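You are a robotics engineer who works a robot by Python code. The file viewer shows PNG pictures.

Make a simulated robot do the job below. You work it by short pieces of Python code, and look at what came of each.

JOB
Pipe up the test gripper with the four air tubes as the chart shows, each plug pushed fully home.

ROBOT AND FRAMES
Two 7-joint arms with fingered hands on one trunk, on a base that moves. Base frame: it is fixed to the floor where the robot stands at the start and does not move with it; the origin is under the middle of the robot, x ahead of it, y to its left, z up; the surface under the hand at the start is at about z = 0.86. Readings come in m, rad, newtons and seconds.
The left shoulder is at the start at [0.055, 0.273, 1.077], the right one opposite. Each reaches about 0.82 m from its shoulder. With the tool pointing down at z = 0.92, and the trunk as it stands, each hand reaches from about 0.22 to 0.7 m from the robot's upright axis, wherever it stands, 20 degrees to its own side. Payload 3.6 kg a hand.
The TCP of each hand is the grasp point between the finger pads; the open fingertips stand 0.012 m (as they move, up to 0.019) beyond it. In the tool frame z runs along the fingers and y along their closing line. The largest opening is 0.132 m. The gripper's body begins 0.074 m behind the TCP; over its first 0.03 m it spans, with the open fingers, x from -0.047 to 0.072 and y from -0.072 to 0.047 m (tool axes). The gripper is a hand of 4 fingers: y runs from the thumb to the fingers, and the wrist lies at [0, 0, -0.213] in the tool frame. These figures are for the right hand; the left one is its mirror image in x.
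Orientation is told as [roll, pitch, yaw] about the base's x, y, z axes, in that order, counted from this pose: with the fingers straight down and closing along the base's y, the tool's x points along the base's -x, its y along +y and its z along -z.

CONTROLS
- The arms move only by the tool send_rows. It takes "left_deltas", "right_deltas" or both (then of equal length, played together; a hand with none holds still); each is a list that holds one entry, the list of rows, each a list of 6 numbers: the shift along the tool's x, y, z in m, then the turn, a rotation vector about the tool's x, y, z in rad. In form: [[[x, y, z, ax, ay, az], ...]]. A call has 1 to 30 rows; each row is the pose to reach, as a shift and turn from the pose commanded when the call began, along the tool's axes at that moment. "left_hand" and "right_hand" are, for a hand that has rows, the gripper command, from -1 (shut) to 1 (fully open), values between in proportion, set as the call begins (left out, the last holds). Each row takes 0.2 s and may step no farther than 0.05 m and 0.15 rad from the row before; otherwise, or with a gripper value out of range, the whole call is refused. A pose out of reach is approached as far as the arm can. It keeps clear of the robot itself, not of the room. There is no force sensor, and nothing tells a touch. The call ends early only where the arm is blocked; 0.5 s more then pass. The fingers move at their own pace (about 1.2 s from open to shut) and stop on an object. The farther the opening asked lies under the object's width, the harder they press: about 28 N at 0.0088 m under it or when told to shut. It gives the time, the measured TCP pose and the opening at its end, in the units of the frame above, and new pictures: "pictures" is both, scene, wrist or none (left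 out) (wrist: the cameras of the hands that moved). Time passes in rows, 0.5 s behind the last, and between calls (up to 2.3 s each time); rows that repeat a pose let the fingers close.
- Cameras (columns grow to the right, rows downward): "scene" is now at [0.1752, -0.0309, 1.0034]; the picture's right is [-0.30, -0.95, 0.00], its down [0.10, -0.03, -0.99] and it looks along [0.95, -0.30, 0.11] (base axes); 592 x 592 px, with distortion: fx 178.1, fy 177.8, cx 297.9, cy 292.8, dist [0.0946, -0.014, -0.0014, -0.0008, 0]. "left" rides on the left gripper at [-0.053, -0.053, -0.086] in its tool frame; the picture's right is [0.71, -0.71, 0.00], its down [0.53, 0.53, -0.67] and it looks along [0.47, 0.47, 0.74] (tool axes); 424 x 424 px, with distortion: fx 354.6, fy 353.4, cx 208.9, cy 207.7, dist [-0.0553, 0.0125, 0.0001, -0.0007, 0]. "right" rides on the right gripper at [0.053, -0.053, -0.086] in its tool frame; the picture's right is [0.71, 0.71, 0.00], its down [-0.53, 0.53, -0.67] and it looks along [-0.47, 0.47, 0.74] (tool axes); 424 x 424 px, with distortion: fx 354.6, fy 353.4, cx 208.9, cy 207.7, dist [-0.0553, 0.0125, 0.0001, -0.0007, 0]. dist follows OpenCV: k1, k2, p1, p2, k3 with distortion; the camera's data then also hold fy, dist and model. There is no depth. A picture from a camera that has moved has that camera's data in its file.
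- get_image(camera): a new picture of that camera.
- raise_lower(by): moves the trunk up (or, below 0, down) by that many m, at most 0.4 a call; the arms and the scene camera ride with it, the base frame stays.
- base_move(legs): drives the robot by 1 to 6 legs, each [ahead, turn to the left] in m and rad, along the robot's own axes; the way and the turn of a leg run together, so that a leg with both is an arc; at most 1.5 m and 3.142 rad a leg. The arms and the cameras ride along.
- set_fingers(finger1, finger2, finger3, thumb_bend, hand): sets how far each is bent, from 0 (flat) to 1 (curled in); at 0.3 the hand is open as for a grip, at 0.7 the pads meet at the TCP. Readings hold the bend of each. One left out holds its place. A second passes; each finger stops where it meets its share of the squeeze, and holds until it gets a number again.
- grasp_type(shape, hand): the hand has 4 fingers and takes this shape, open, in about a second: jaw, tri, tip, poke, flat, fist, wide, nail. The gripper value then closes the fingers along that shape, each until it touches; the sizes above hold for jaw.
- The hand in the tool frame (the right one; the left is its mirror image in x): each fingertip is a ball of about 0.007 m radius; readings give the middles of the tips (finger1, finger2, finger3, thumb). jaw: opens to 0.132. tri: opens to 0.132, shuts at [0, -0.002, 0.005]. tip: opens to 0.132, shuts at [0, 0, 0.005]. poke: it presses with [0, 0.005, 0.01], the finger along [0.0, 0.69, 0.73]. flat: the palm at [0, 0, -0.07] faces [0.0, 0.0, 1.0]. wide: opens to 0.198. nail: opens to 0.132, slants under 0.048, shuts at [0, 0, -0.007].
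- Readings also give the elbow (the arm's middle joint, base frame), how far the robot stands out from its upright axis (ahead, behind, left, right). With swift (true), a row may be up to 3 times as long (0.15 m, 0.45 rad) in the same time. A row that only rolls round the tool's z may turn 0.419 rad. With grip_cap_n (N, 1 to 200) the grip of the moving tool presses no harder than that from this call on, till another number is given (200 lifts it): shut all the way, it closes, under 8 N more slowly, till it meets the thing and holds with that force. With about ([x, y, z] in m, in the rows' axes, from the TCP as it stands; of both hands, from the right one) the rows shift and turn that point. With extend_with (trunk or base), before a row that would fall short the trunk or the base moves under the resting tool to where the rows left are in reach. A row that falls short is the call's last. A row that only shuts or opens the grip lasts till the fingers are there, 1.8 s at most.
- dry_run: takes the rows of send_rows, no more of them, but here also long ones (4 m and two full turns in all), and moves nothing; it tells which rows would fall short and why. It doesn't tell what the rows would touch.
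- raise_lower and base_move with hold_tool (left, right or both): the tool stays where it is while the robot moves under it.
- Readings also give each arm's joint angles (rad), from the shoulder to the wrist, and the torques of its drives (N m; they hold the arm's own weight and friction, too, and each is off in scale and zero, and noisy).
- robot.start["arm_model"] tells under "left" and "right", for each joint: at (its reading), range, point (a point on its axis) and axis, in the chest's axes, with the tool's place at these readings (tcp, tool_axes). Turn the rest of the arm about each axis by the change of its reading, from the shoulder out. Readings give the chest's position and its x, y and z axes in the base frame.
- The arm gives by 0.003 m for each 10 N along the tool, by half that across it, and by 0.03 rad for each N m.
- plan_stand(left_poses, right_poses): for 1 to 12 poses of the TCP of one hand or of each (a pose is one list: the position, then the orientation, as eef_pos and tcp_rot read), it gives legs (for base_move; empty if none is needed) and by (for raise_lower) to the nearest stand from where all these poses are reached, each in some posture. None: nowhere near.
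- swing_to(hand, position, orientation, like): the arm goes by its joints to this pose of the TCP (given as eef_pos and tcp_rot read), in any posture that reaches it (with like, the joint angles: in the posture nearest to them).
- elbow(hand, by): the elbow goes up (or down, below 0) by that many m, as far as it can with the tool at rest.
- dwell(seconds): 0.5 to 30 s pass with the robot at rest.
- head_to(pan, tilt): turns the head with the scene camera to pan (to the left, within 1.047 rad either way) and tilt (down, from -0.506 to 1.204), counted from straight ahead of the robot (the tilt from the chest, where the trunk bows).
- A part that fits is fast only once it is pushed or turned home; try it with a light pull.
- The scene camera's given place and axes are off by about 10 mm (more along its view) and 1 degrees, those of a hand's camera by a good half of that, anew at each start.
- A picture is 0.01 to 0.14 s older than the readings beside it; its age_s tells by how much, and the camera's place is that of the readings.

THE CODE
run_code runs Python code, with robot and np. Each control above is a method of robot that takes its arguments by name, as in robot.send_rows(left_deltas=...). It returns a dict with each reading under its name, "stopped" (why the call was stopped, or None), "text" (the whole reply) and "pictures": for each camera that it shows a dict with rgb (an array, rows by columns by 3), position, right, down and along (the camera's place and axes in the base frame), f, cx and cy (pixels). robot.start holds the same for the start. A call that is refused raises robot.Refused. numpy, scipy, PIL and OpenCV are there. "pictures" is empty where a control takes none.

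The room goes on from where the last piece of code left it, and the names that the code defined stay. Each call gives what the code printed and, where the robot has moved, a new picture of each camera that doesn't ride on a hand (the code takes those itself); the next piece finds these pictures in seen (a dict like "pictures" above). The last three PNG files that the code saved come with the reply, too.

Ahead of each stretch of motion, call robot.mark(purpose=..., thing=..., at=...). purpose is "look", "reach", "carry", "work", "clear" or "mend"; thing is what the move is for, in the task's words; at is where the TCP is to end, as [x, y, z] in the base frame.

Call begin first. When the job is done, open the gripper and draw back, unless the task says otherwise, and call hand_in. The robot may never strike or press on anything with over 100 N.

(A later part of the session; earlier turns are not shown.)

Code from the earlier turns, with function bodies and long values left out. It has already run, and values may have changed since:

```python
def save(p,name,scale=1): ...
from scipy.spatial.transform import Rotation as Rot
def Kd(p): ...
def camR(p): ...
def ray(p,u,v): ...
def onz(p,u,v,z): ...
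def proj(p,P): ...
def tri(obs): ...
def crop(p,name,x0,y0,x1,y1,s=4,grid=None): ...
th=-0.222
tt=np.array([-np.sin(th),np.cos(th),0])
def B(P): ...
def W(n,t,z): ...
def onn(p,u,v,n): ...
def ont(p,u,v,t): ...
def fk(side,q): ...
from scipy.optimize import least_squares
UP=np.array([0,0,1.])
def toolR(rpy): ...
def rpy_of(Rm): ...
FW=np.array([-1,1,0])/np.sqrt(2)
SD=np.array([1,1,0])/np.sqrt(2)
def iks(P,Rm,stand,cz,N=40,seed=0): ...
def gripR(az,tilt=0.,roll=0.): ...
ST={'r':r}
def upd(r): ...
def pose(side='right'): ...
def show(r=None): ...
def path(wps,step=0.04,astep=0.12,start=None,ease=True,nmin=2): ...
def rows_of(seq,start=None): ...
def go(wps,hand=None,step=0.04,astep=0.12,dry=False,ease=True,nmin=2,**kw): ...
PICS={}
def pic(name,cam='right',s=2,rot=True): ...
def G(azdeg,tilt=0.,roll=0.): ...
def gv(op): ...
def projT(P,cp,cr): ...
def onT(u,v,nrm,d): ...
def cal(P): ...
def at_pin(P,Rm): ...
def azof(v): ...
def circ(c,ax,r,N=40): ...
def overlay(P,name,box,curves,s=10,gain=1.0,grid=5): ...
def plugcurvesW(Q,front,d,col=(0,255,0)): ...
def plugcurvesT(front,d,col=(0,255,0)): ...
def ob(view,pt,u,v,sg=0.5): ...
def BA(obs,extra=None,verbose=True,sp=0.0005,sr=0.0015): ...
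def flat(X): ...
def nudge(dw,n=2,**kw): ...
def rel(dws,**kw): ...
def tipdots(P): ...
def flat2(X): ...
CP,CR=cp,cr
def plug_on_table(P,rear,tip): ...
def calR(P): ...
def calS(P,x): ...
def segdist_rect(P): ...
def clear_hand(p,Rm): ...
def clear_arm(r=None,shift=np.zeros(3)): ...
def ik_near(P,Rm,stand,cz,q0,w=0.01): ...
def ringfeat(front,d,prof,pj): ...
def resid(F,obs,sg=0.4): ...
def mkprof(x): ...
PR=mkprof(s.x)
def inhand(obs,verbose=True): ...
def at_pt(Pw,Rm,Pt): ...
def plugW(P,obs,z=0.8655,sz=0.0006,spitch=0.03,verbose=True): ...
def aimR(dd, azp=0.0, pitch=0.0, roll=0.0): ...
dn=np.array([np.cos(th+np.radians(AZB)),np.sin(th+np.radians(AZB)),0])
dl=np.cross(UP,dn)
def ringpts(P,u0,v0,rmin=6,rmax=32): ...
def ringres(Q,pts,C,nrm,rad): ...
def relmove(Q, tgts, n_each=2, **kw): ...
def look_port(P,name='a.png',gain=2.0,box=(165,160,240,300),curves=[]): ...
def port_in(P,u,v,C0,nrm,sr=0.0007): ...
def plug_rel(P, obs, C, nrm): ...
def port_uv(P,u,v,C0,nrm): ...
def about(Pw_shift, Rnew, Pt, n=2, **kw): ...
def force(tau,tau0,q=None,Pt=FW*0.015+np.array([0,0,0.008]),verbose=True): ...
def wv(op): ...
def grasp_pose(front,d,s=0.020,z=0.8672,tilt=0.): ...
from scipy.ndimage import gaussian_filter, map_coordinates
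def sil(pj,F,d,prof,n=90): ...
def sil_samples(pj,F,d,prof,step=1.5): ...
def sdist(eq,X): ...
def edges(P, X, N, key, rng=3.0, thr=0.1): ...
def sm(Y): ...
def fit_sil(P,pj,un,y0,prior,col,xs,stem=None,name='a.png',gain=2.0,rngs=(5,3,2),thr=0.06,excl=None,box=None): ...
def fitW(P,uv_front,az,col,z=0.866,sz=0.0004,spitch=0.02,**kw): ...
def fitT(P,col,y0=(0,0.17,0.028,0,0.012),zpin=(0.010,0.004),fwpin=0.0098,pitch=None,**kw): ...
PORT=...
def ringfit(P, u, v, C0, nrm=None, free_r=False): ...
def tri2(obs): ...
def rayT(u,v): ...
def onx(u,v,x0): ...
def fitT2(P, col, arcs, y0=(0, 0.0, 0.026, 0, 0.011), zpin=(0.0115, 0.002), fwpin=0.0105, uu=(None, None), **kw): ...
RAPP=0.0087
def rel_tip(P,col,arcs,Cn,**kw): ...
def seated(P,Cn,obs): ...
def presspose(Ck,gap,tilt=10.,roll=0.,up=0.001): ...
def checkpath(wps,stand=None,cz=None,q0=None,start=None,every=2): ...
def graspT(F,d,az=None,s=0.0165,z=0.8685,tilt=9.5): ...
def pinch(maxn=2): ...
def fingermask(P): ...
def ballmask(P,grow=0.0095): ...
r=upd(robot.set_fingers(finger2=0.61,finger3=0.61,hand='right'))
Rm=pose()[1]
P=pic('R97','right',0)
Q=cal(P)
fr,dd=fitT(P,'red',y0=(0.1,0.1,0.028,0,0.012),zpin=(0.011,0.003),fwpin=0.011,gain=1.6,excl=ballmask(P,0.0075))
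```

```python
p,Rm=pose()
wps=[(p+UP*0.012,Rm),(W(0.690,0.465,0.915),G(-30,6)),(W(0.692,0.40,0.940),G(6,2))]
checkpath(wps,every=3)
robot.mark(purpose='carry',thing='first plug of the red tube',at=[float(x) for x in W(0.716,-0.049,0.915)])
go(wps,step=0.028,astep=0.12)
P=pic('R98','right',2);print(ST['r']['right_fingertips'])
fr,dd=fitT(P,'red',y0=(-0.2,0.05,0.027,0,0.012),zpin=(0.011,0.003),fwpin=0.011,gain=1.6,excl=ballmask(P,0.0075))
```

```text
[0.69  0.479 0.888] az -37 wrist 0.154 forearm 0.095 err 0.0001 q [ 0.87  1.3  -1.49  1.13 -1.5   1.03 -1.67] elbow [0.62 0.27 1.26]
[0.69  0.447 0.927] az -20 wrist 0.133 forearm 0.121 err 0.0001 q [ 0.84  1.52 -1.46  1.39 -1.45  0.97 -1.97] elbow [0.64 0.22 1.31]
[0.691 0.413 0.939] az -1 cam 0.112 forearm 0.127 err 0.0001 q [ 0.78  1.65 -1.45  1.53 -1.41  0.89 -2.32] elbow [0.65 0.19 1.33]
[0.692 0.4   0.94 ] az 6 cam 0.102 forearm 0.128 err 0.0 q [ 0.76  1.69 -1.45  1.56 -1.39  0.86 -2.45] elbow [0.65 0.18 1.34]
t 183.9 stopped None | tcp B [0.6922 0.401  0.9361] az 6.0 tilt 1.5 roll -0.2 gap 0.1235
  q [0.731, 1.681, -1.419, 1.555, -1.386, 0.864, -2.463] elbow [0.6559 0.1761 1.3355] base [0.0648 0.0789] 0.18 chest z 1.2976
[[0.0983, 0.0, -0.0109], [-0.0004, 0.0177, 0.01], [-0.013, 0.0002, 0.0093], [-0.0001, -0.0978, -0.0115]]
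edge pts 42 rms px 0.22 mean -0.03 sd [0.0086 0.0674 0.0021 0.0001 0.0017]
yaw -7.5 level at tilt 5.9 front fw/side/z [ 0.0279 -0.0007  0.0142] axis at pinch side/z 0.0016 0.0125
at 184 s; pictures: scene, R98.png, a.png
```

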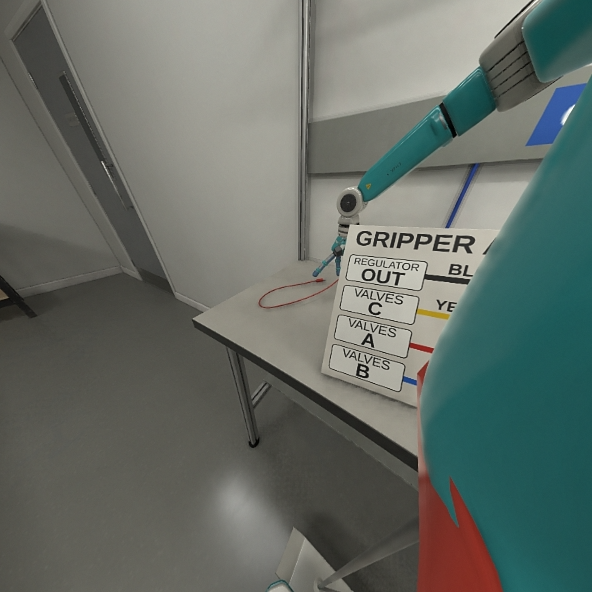

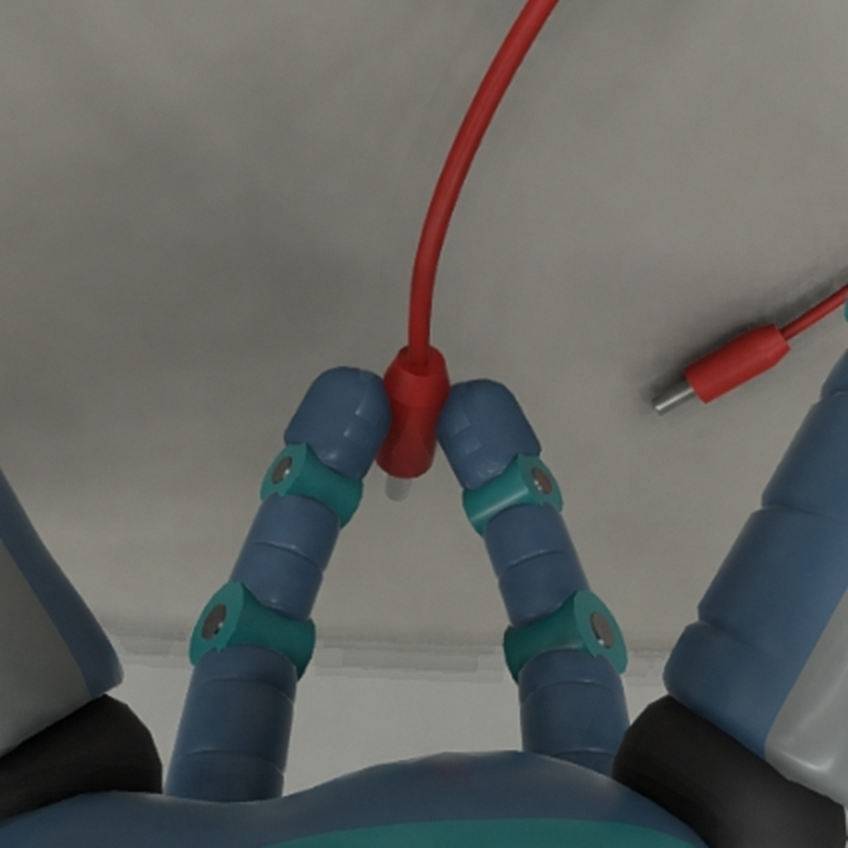

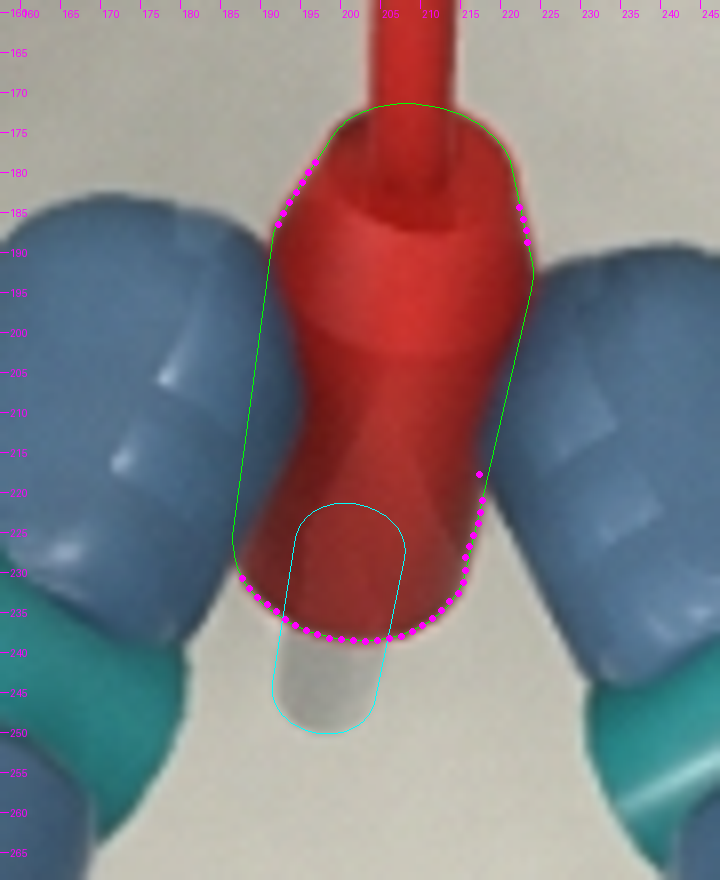

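```python
p,Rm=pose();print(clear_hand(p-tt*0.34,Rm),clear_arm(shift=-tt*0.34))
r=upd(robot.base_move(legs=[[-0.34,0.0]]));show();print(r['right_fingertips'])
P=pic('R99','right',2)
fr,dd=fitT(P,'red',y0=(-0.13,0.08,0.027,0,0.013),zpin=(0.012,0.003),fwpin=0.011,gain=1.6,excl=ballmask(P,0.0075))
```

```text
{'wrist': 0.051, 'neck': 0.066, 'palm': 0.083, 'cam': 0.04, 'f1': 0.117, 'th': 0.104} (np.float64(0.062), np.float64(0.167))
t 186.7 stopped None | tcp B [0.6914 0.0566 0.9374] az 5.9 tilt 1.5 roll -0.3 gap 0.1235
  q [0.731, 1.681, -1.419, 1.557, -1.388, 0.864, -2.457] elbow [ 0.6509 -0.1642  1.3319] base [ 0.0656 -0.2648] 0.24 chest z 1.2975
[[0.0983, 0.0, -0.0109], [-0.0004, 0.0177, 0.01], [-0.012, -0.0003, 0.0081], [-0.0001, -0.0978, -0.0115]]
edge pts 42 rms px 0.15 mean -0.02 sd [0.0092 0.0646 0.002  0.0001 0.0016]
yaw -9.1 level at tilt 5.8 front fw/side/z [ 0.0279 -0.0011  0.0149] axis at pinch side/z 0.0016 0.0132
at 187 s; pictures: scene, R99.png, a.png
```

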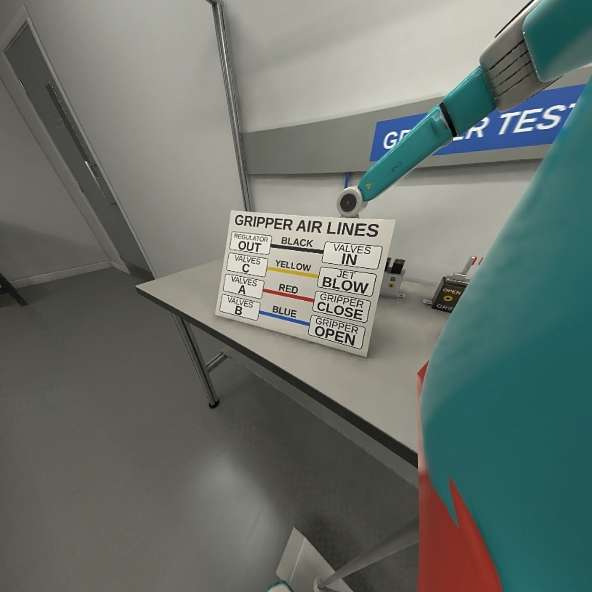

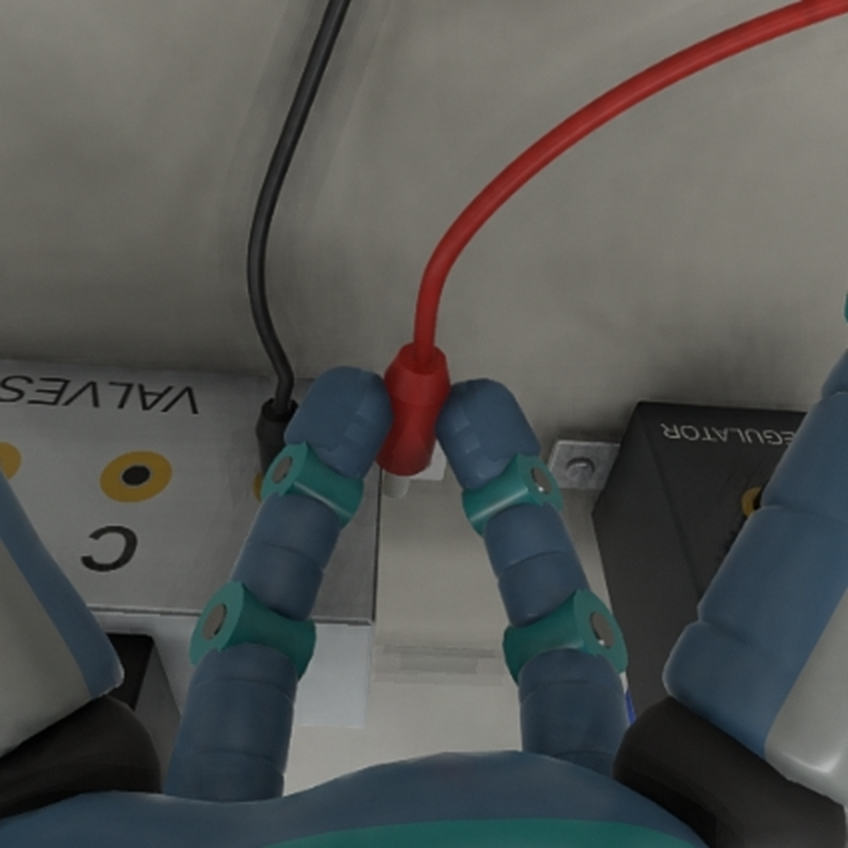

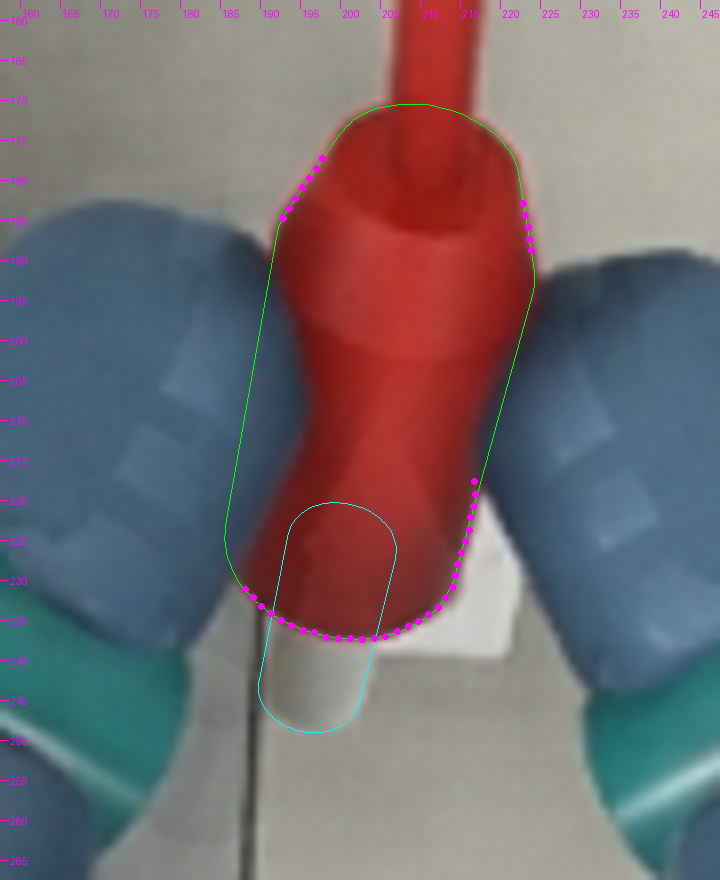

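```python
Q=cal(P)
fr,dd=fitT2(P,'red',(186.5,202.3,237.4,249.3),y0=(-0.15,0.1,0.028,0,0.014),zpin=(0.0125,0.002),gain=1.6,excl=ballmask(P,0.0075),name='x.png')
Cc,rk,k,_=ringfit(P,68,238,W(0.7558,-0.010,0.904));print('C',B(Cc),rk,k)
PORT['C']=W(0.7558,-0.0095,0.904);PORT['A']=W(0.7561,-0.0495,0.904);PORT['B']=W(0.7565,-0.0895,0.904)
off=Cc-PORT['C']
TIP=fr+dd*PR[3][0];Rt=aimR(dd,0.,1.0)
tg=at_pt(PORT['A']+off*[1,1,0]-dn*0.007+UP*0.0005,Rt,TIP);print(B(tg[0]),clear_hand(*tg))
wps=[(W(0.695,-0.005,0.935),G(7,2.5)),(tg[0]-dn*0.006+UP*0.005,Rt),tg]
checkpath(wps)
relmove(Q,wps,7,step=0.02)
P=pic('R100','right',2);look_port(P,'a.png',1.6,(160,155,245,285));print(ST['r']['right_fingertips'],clear_arm())
```

```text
edge pts 40 rms px 0.11 mean -0.02 sd [0.0068 0.0127 0.0008 0.0001 0.0007]
yaw -9.1 level at tilt 5.6 front fw/side/z [ 0.0279 -0.0011  0.0149] axis at pinch side/z 0.0017 0.0132 arc res [ 0.4 -0.7 -0.  -0.2]
C [ 0.7558 -0.0073  0.9048] 0.008622172481832842 72
hand az 9.1 tilt 6.7
[ 0.707  -0.0507  0.9158] {'wrist': 0.019, 'neck': 0.052, 'palm': 0.078, 'cam': 0.039, 'f1': 0.118, 'th': 0.134}
[0.692 0.044 0.937] az 6 cam 0.036 forearm 0.059 err 0.0 q [ 0.71  1.71 -1.43  1.6  -1.39  0.83 -2.45] elbow [ 0.65 -0.17  1.34]
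[ 0.695 -0.007  0.935] az 7 cam 0.03 forearm 0.048 err 0.0001 q [ 0.64  1.82 -1.48  1.73 -1.43  0.7  -2.44] elbow [ 0.65 -0.2   1.36]
[ 0.701 -0.05   0.921] az 9 wrist 0.014 forearm 0.027 err 0.0002 q [ 0.56  1.88 -1.54  1.84 -1.63  0.57 -2.31] elbow [ 0.65 -0.21  1.37]
[ 0.707 -0.051  0.916] az 9 wrist 0.019 forearm 0.032 err 0.0001 q [ 0.55  1.86 -1.54  1.81 -1.62  0.55 -2.33] elbow [ 0.65 -0.21  1.37]
t 188.5 stopped None | tcp B [ 0.7068 -0.0499  0.9145] az 9.0 tilt 6.4 roll 0.0 gap 0.1235
  q [0.532, 1.861, -1.513, 1.805, -1.602, 0.555, -2.346] elbow [ 0.6522 -0.2169  1.3713] base [ 0.0656 -0.2646] 0.24 chest z 1.2975
[[0.0983, 0.0, -0.0109], [0.0, 0.0172, 0.0084], [-0.012, -0.0003, 0.0081], [-0.0001, -0.0978, -0.0115]] (np.float64(0.033), np.float64(0.213))
at 189 s; pictures: scene, x.png, R100.png, a.png
```

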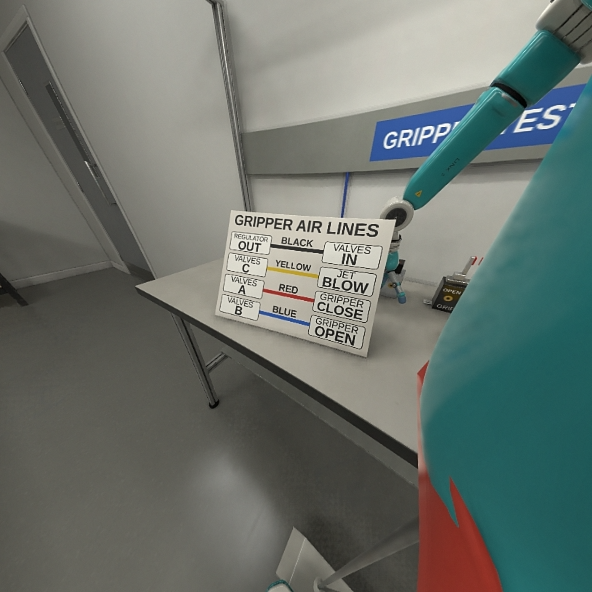

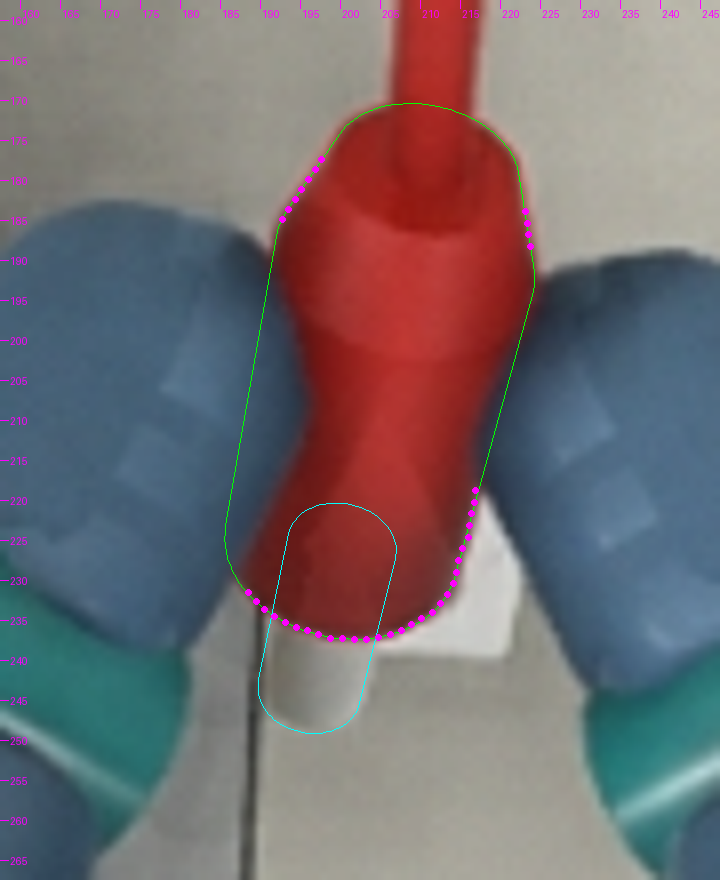

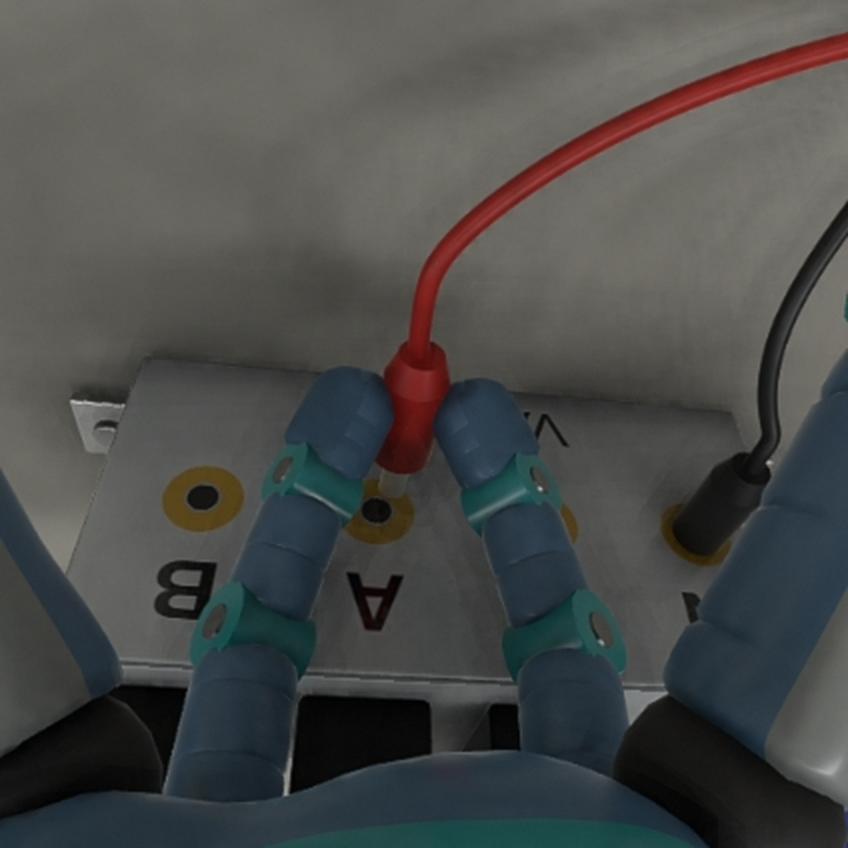

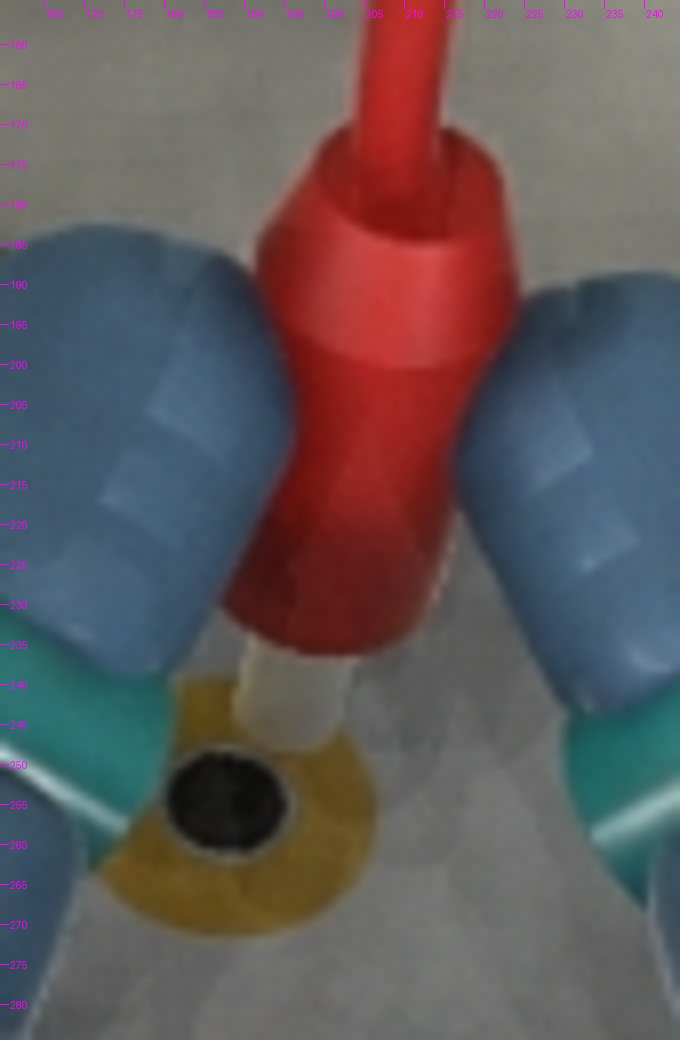

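```python
def holefit(P,u,v,C0,R=10):
    # rim of the dark hole
    Y=sm(-np.asarray(P['rgb']).astype(float).mean(2)/60);Q=cal(P);pts=[]
    for a in np.linspace(0,2*np.pi,48,endpoint=False):
        rr=np.arange(3,R,0.1);y=map_coordinates(Y,[v+rr*np.sin(a),u+rr*np.cos(a)],order=3);g=-np.gradient(y,0.1);k=np.argmax(g)
        if 0<k<len(rr)-1: pts.append((u+rr[k]*np.cos(a),v+rr[k]*np.sin(a)))
    pts=np.array(pts);s=least_squares(lambda x:ringres(Q,pts,C0+dl*x[0]+UP*x[1],dn,x[2])/0.0001,[0,0,0.0033],x_scale=0.001,loss='cauchy')
    return C0+dl*s.x[0]+UP*s.x[1],s.x[2]
def report(Q,f_,d_,Ck):
    TIP=f_+d_*PR[3][0];tw=Q['pa']+Q['Ra']@TIP;dw=Q['Ra']@d_;e=np.array([(tw-Ck)@dn,(tw-Ck)@dl,(tw-Ck)[2]])
    print('tcp',B(Q['pa']),'port',B(Ck),'| tip-port fwd/left/up mm',(e*1e3).round(1),'plug yaw',round(azof(dw),1),'pitch',round(np.degrees(np.arcsin(dw[2])),1));return TIP
Q=cal(P)
fr,dd=fitT2(P,'red',(184.7,200.3,236.5,248.5),uu=(188.6,None),y0=(-0.15,0.1,0.028,0,0.014),zpin=(0.0125,0.002),gain=1.6,excl=ballmask(P,0.0075),name='x.png')
Cb,rk,k,_=ringfit(P,101.5,249,PORT['B']);print('B',B(Cb),rk,k)
Ck,hr=holefit(P,187.7,254.8,PORT['A']);print('hole r',hr)
print(B(onz(Q,90,180.5,0.8603)),B(onz(Q,350,204.5,0.8603)))
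TIP=report(Q,fr,dd,Ck)
# the same for valves IN before the stem went in
for k in ['R76','R77','R78']:
    Pk=PICS[k];Qk=cal(Pk)
    for nm in ['C','A']:
        try:
            x=ringfit(Pk,*proj(Qk,PORT[nm][None])[0],PORT[nm]);print(k,nm,B(x[0]),round(x[1],5),x[2])
        except Exception as e: pass
```

```text
edge pts 45 rms px 0.25 mean -0.02 sd [0.0055 0.0125 0.0008 0.0001 0.0007]
yaw -9.7 level at tilt 4.7 front fw/side/z [ 0.0273 -0.0014  0.0148] axis at pinch side/z 0.0015 0.0134 arc res [0.3 0.  0.1 0.7 0.2]
B [ 0.7565 -0.0881  0.9045] 0.008595892278477024 72
hole r 0.003320062302767703
[ 0.7596 -0.1025  0.8603] [0.7571 0.0424 0.8603]
tcp [ 0.7071 -0.0503  0.9144] port [ 0.7561 -0.0497  0.9043] | tip-port fwd/left/up mm [-7.4  2.3 -1.2] plug yaw -0.7 pitch 1.5
R76 C [ 0.7558 -0.008   0.9041] 0.00869 47
R76 A [ 0.7561 -0.0467  0.9041] 0.0086 59
R77 C [ 0.7558 -0.008   0.904 ] 0.00864 59
R77 A [ 0.7561 -0.0465  0.9039] 0.00848 27
R78 C [ 0.7558 -0.0072  0.9045] 0.0087 59
R78 A [ 0.7562 -0.0458  0.9044] 0.00853 34
at 189 s; pictures: x.png
```

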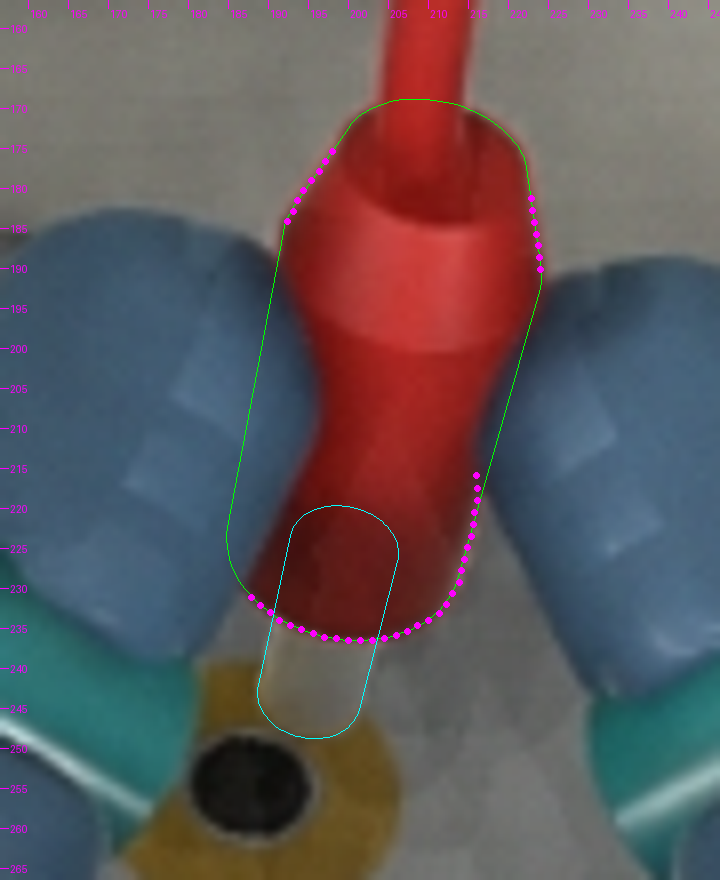

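```python
AZB=0.7;dn=np.array([np.cos(th+np.radians(AZB)),np.sin(th+np.radians(AZB)),0]);dl=np.cross(UP,dn)
PORT['A']=W(0.7574,-0.0497,0.9032);PORT['B']=W(0.758,-0.0885,0.9032);PORT['C']=W(0.7567,-0.009,0.9035)
Ck,hr=holefit(P,187.7,254.8,PORT['A']);TIP=report(Q,fr,dd,Ck)
tau0=ST['r']['right_joint torques']
Rt=Rot.from_rotvec(UP*np.radians(1.0)).as_matrix()@Q['Ra']
tg=at_pt(Ck-dn*0.002,Rt,TIP)
robot.mark(purpose='carry',thing='first plug of the red tube into valves A',at=[float(x) for x in tg[0]+dn*0.009])
relmove(Q,[tg],3)
P=pic('R101','right',0);look_port(P,'a.png',1.6,(160,155,245,285));force(ST['r']['right_joint torques'],tau0)
```

```text
tcp [ 0.7071 -0.0503  0.9144] port [ 0.7574 -0.0496  0.9034] | tip-port fwd/left/up mm [-8.7  2.4 -0.3] plug yaw -0.7 pitch 1.5
t 189.5 stopped None | tcp B [ 0.7148 -0.0532  0.9137] az 9.9 tilt 6.8 roll 0.3 gap 0.1235
  q [0.525, 1.864, -1.517, 1.792, -1.593, 0.541, -2.381] elbow [ 0.6536 -0.2152  1.3688] base [ 0.0656 -0.2647] 0.24 chest z 1.2975
force on plug fwd/left/up [-0.   0.1  0.6] resid [ 0.2 -0.5  0.1 -0.  -0.   0.1  0. ]
at 190 s; pictures: scene, a.png
```

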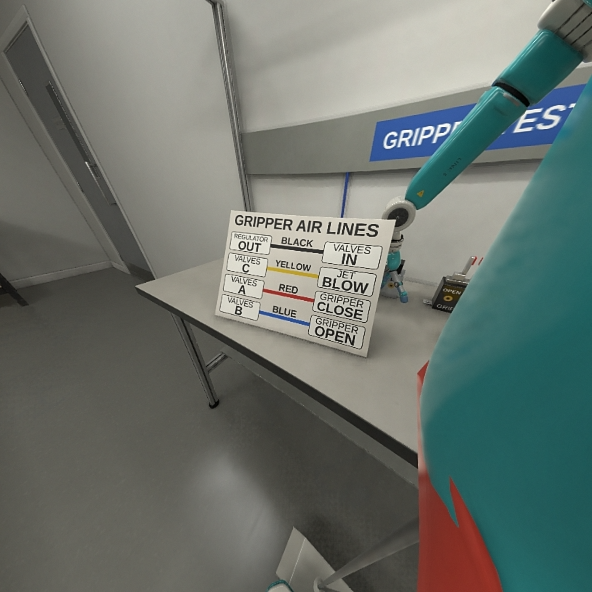

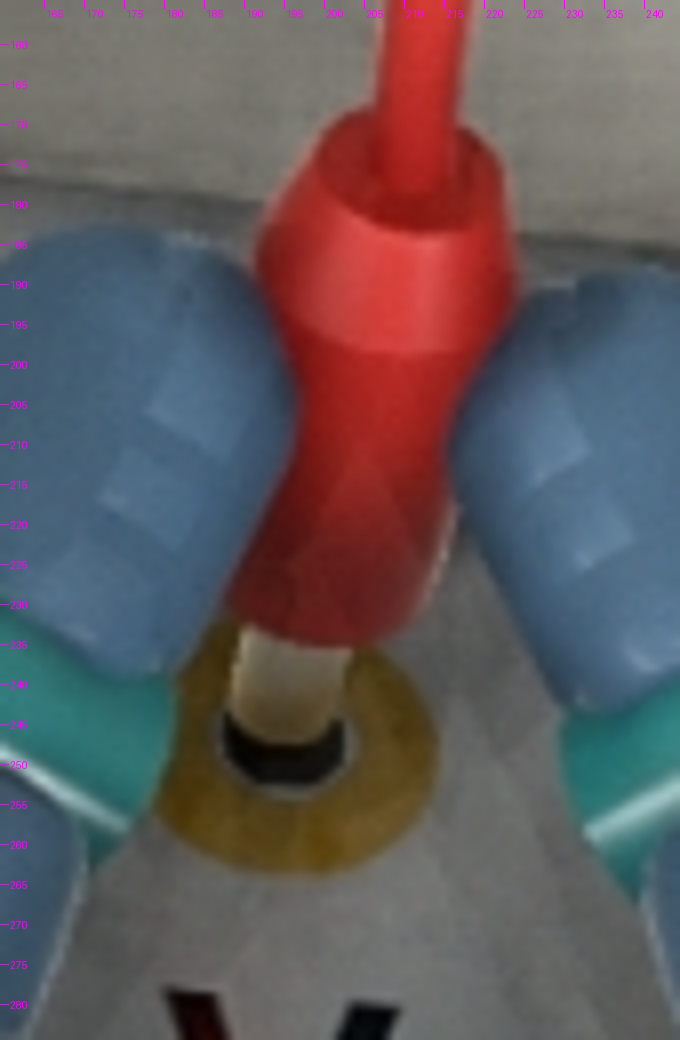

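```python
Q=cal(P)
fr,dd=fitT2(P,'red',(183.5,198.7,235.4,247.7),uu=(188.2,202.2),y0=(-0.15,0.1,0.028,0,0.014),zpin=(0.013,0.002),gain=1.6,excl=ballmask(P,0.0075),name='x.png')
o,r_=ray(Q,195.0,246.8);Ck=o+r_*((PORT['A']-o)@dn)/(r_@dn)
look_port(P,'a.png',1.6,(160,215,245,285),[(proj(Q,circ(Ck,dn,RAPP)),(0,255,0)),(proj(Q,circ(Ck,dn,0.0033)),(0,255,0))])
TIP=report(Q,fr,dd,Ck)
Cb,rk,k,_=ringfit(P,*proj(Q,PORT['B'][None])[0],PORT['B']);print('B',B(Cb),rk,k)
```

```text
edge pts 43 rms px 0.37 mean -0.06 sd [0.0056 0.0121 0.0007 0.0001 0.0007]
yaw -9.9 level at tilt 4.6 front fw/side/z [ 0.027  -0.0015  0.015 ] axis at pinch side/z 0.0014 0.0137 arc res [-0.1  0.5  0.1  0.5  0.4 -1.9]
tcp [ 0.7145 -0.0533  0.9144] port [ 0.7574 -0.0495  0.9042] | tip-port fwd/left/up mm [-1.6 -0.3 -1. ] plug yaw 0.1 pitch 2.1
B [ 0.758  -0.0879  0.9042] 0.008634256384842798 72
at 190 s; pictures: x.png, a.png
```

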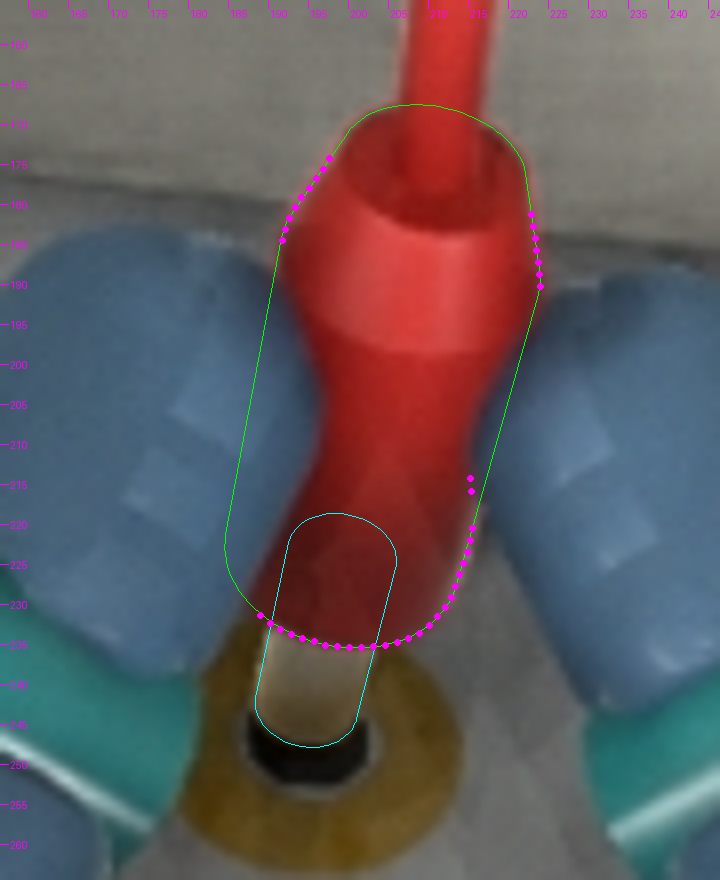

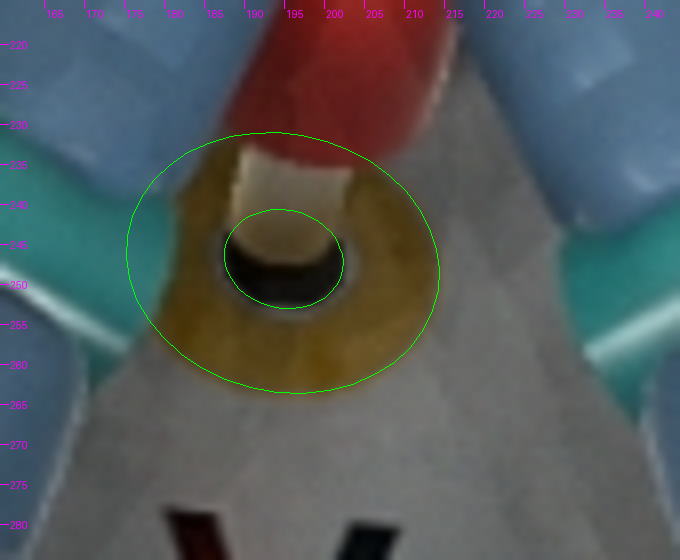

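```python
robot.mark(purpose='work',thing='first plug of the red tube into valves A',at=[float(x) for x in Q['pa']+dn*0.010+UP*0.002])
rel([dn*f*1e-3+dl*0.0002+UP*u*1e-3 for f,u in [(0.3,1.2),(2,1.2),(3.8,1.3),(5.5,1.6)]]);force(ST['r']['right_joint torques'],tau0)
P=pic('R102','right',0);look_port(P,'a.png',1.6,(160,155,245,285));print(B(cal(P)['pa']))
```

```text
t 190.8 stopped None | tcp B [ 0.7186 -0.0531  0.917 ] az 9.9 tilt 6.7 roll 0.4 gap 0.1235
  q [0.524, 1.869, -1.517, 1.778, -1.56, 0.541, -2.417] elbow [ 0.6547 -0.217   1.369 ] base [ 0.0656 -0.2646] 0.24 chest z 1.2975
force on plug fwd/left/up [ 1.6  0.2 -0.2] resid [ 0.3 -0.3  0.1 -0.  -0.   0.   0. ]
[ 0.7189 -0.0529  0.9169]
at 191 s; pictures: scene, a.png
```

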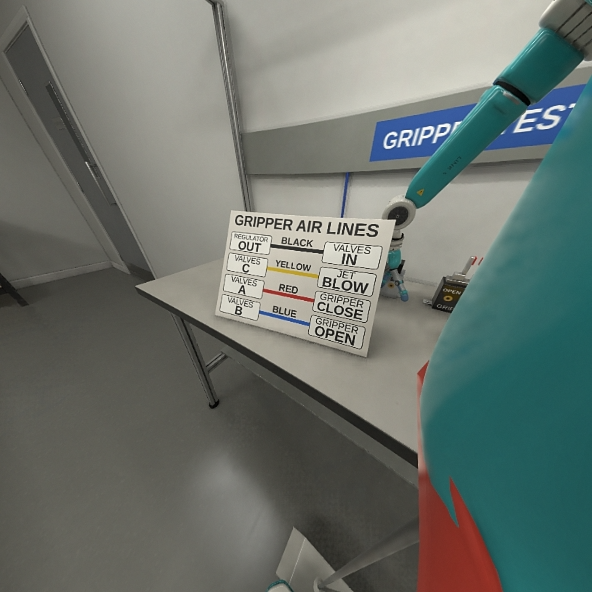

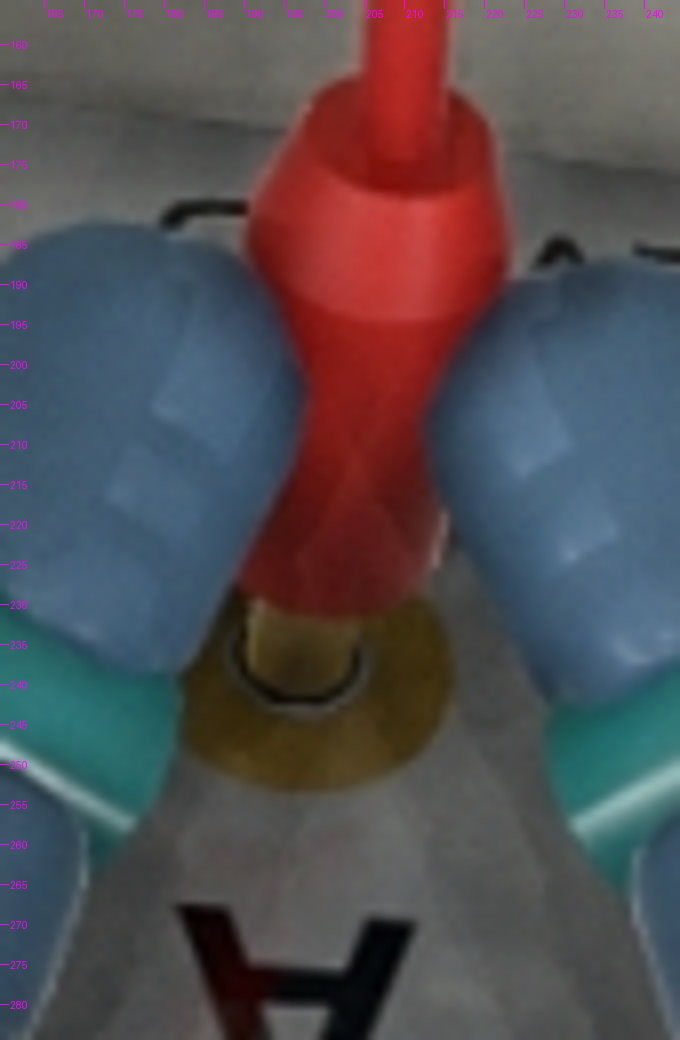

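```python
def portat(Q,u,v,C0): o,r_=ray(Q,u,v);return o+r_*((C0-o)@dn)/(r_@dn)
def inport(P,uv,C0,obs):
    Q=cal(P);Ck=portat(Q,*uv,C0);F,d=plug_rel(P,obs,Ck,dn);Ft=Q['Ra'].T@(F-Q['pa'])
    print('port',B(Ck),'front in hand fw/side/z',np.round([Ft@FW,Ft@SD,Ft[2]],4),'tcp to face',round((Ck-Q['pa'])@dn,4));return Q,Ck,F,d
Q,Ck,F,d=inport(P,(196.8,236.5),PORT['A'],[(179.3,None,None),(194.6,190.2,223.5),(231.8,None,None)])
```

```text
gap mm 11.2 +- 0.7 off left/up mm [0.03 0.1 ] yaw(left) 1.2 pitch(up) 1.6 chi2 2.0
port [ 0.7574 -0.0489  0.9041] front in hand fw/side/z [ 0.0259 -0.0012  0.0161] tcp to face 0.0386
at 191 s; pictures: none, as the robot has not moved
```

```python
rel([dn*f*1e-3+dl*0.0004-UP*0.0003 for f in (2.5,5,7.5,9.5)]);force(ST['r']['right_joint torques'],tau0)
P=pic('R103','right',0);look_port(P,'a.png',1.6,(160,145,245,275));print(B(cal(P)['pa']),ST['r']['right_fingertips'])
```

```text
t 191.9 stopped None | tcp B [ 0.7273 -0.0515  0.9187] az 9.8 tilt 6.7 roll 0.4 gap 0.1235
  q [0.52, 1.864, -1.515, 1.744, -1.51, 0.538, -2.478] elbow [ 0.6532 -0.2165  1.3692] base [ 0.0656 -0.2647] 0.24 chest z 1.2981
force on plug fwd/left/up [ 2.8  0.2 -1.3] resid [-0.4  0.1  0.1 -0.1  0.  -0.  -0. ]
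[ 0.7269 -0.0517  0.9182] [[0.0983, 0.0, -0.0109], [0.0008, 0.0133, 0.0103], [-0.0102, -0.0002, 0.008], [-0.0001, -0.0978, -0.0115]]
at 192 s; pictures: scene, a.png
```

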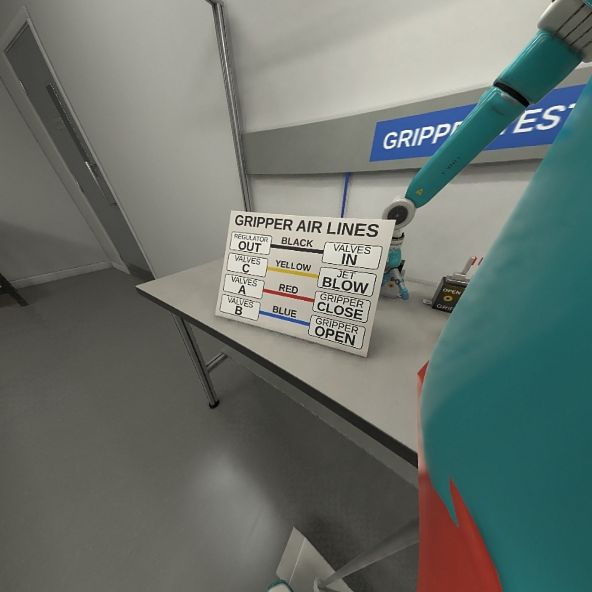

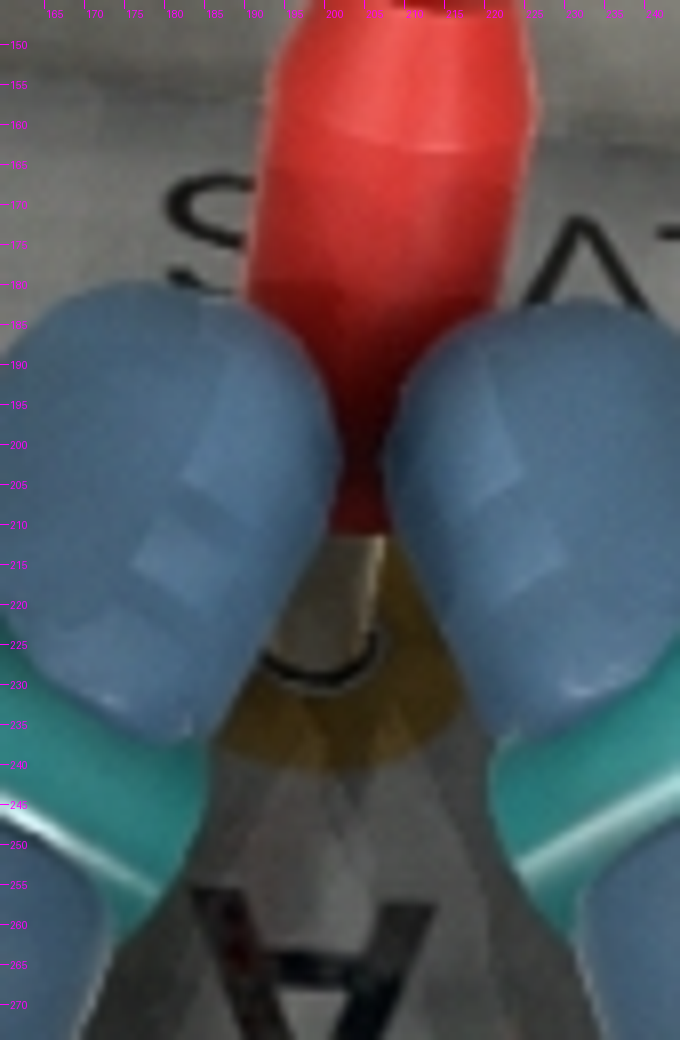

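```python
save(P,'b.png',2);look_port(P,'a.png',1.8,(160,115,250,255))
Q=cal(P);Ck=portat(Q,199.5,224,PORT['A']);print(B(Ck))
Fp,dp=fitW(P,(202,203),0,'red',z=0.901,sz=0.003,spitch=0.3,name='c.png',gain=1.6,excl=ballmask(P,0.008),rngs=(6,4,3,2))
print('tip',B(Fp+dp*PR[3][0]),'rear',B(Fp+dp*PR[0][0]))
for t in P['tips'][1:3]: print(B(Q['pa']+Q['Ra']@t))
```

```text
[ 0.7574 -0.0478  0.9048]
edge pts 52 rms px 0.07 mean -0.01 sd [0.0006 0.0003 0.0006 0.0162 0.0591]
front [ 0.7467 -0.0484  0.902 ] az 0.8 pitch 12.3
tip [ 0.7593 -0.0482  0.9048] rear [ 0.7202 -0.0488  0.8962]
[ 0.735  -0.0401  0.9091]
[ 0.736  -0.0575  0.9111]
at 192 s; pictures: b.png, a.png, c.png
```

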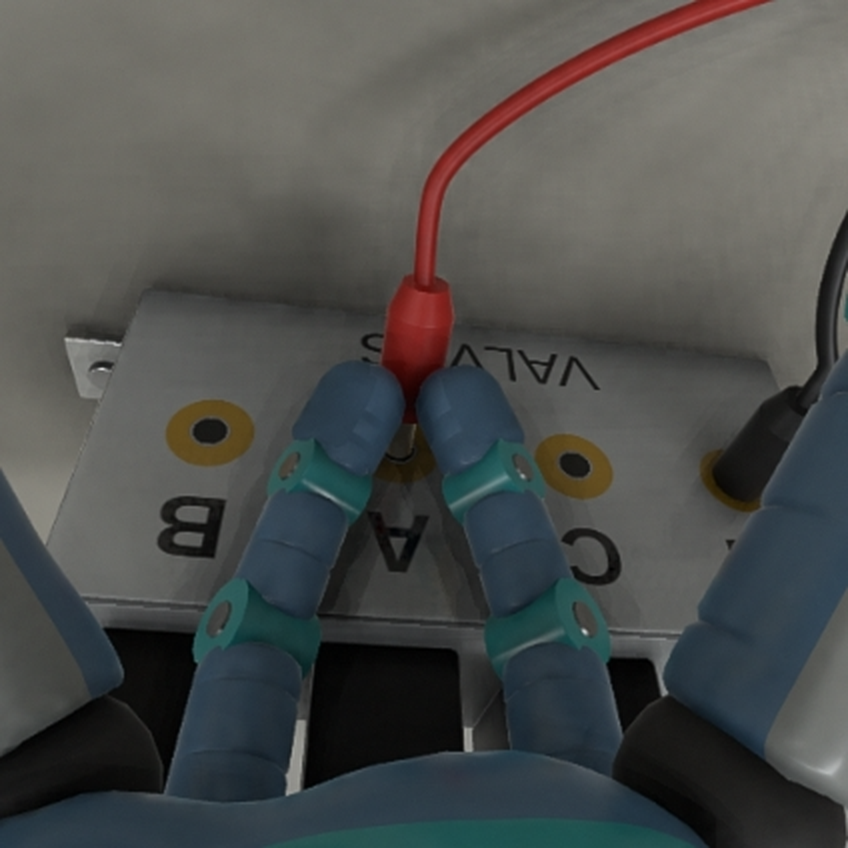

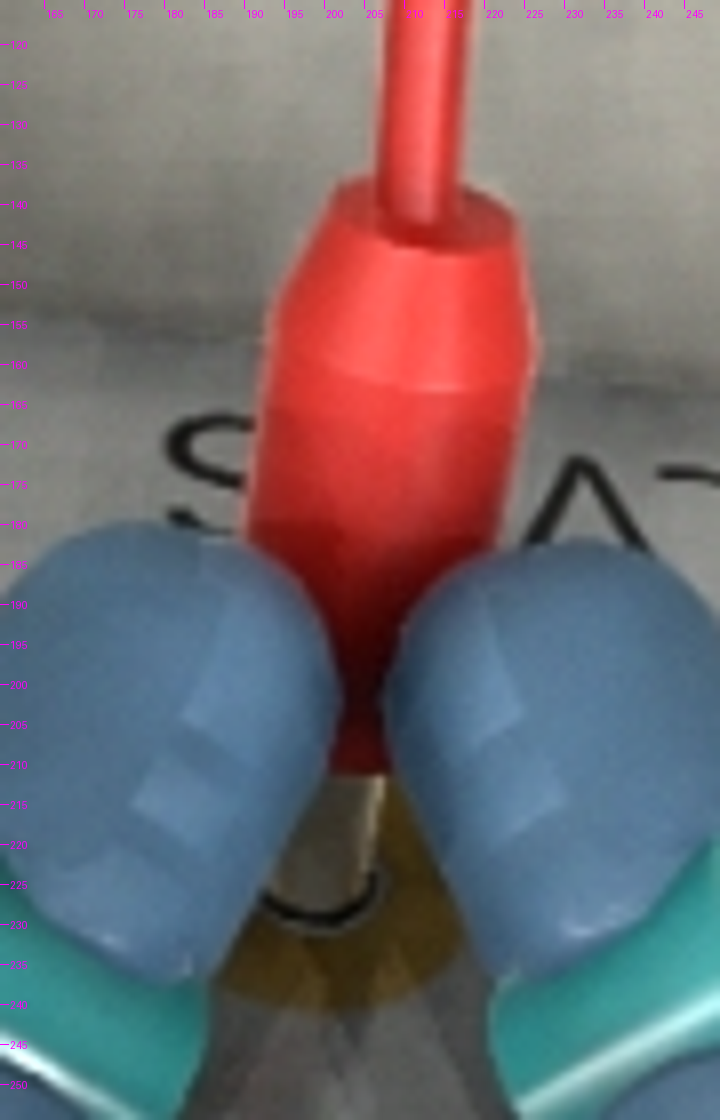

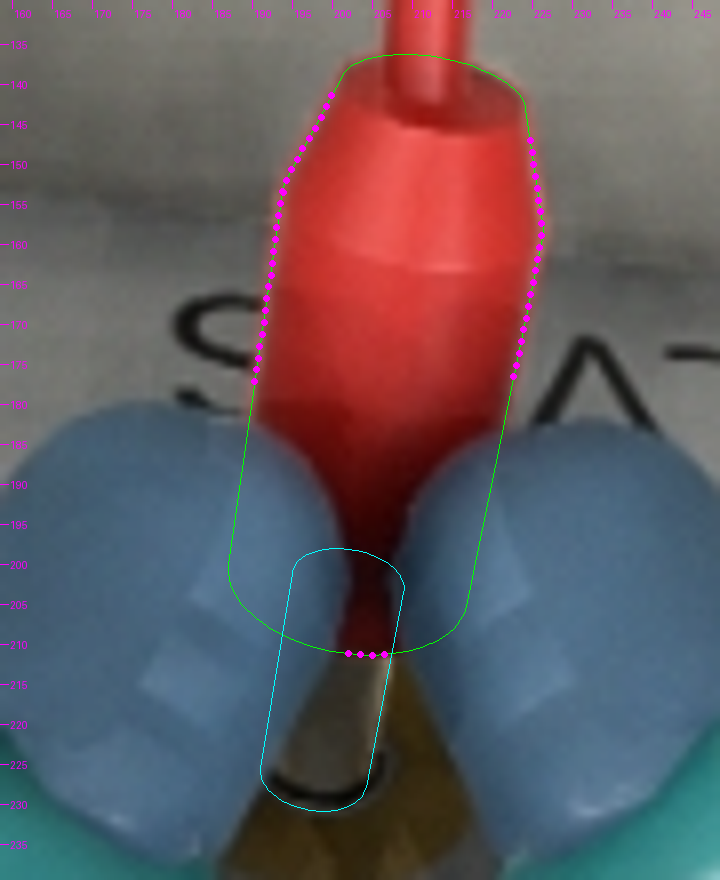

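```python
P=pic('R104','right',0);Q=cal(P)
Fp,dp=fitW(P,(202,203),0,'red',z=0.901,sz=0.003,spitch=0.3,name='c.png',gain=1.6,excl=ballmask(P,0.008),rngs=(6,4,3,2))
print('tip',B(Fp+dp*PR[3][0]),'rear',B(Fp+dp*PR[0][0]))
print(robot.get_image(camera='right')['pictures']['right'].keys())
S=pic('s4','scene',0);crop(S,'a.png',90,230,250,330,6,10)
```

```text
edge pts 52 rms px 0.1 mean -0.02 sd [0.0006 0.0002 0.0007 0.0159 0.0663]
front [ 0.7462 -0.0484  0.9019] az 1.0 pitch 13.5
tip [ 0.7587 -0.0482  0.9049] rear [ 0.7198 -0.0489  0.8956]
dict_keys(['position', 'right', 'down', 'along', 'f', 'cx', 'cy', 'fy', 'dist', 'model', 'age_s', 'rgb'])
at 192 s; pictures: c.png, a.png
```

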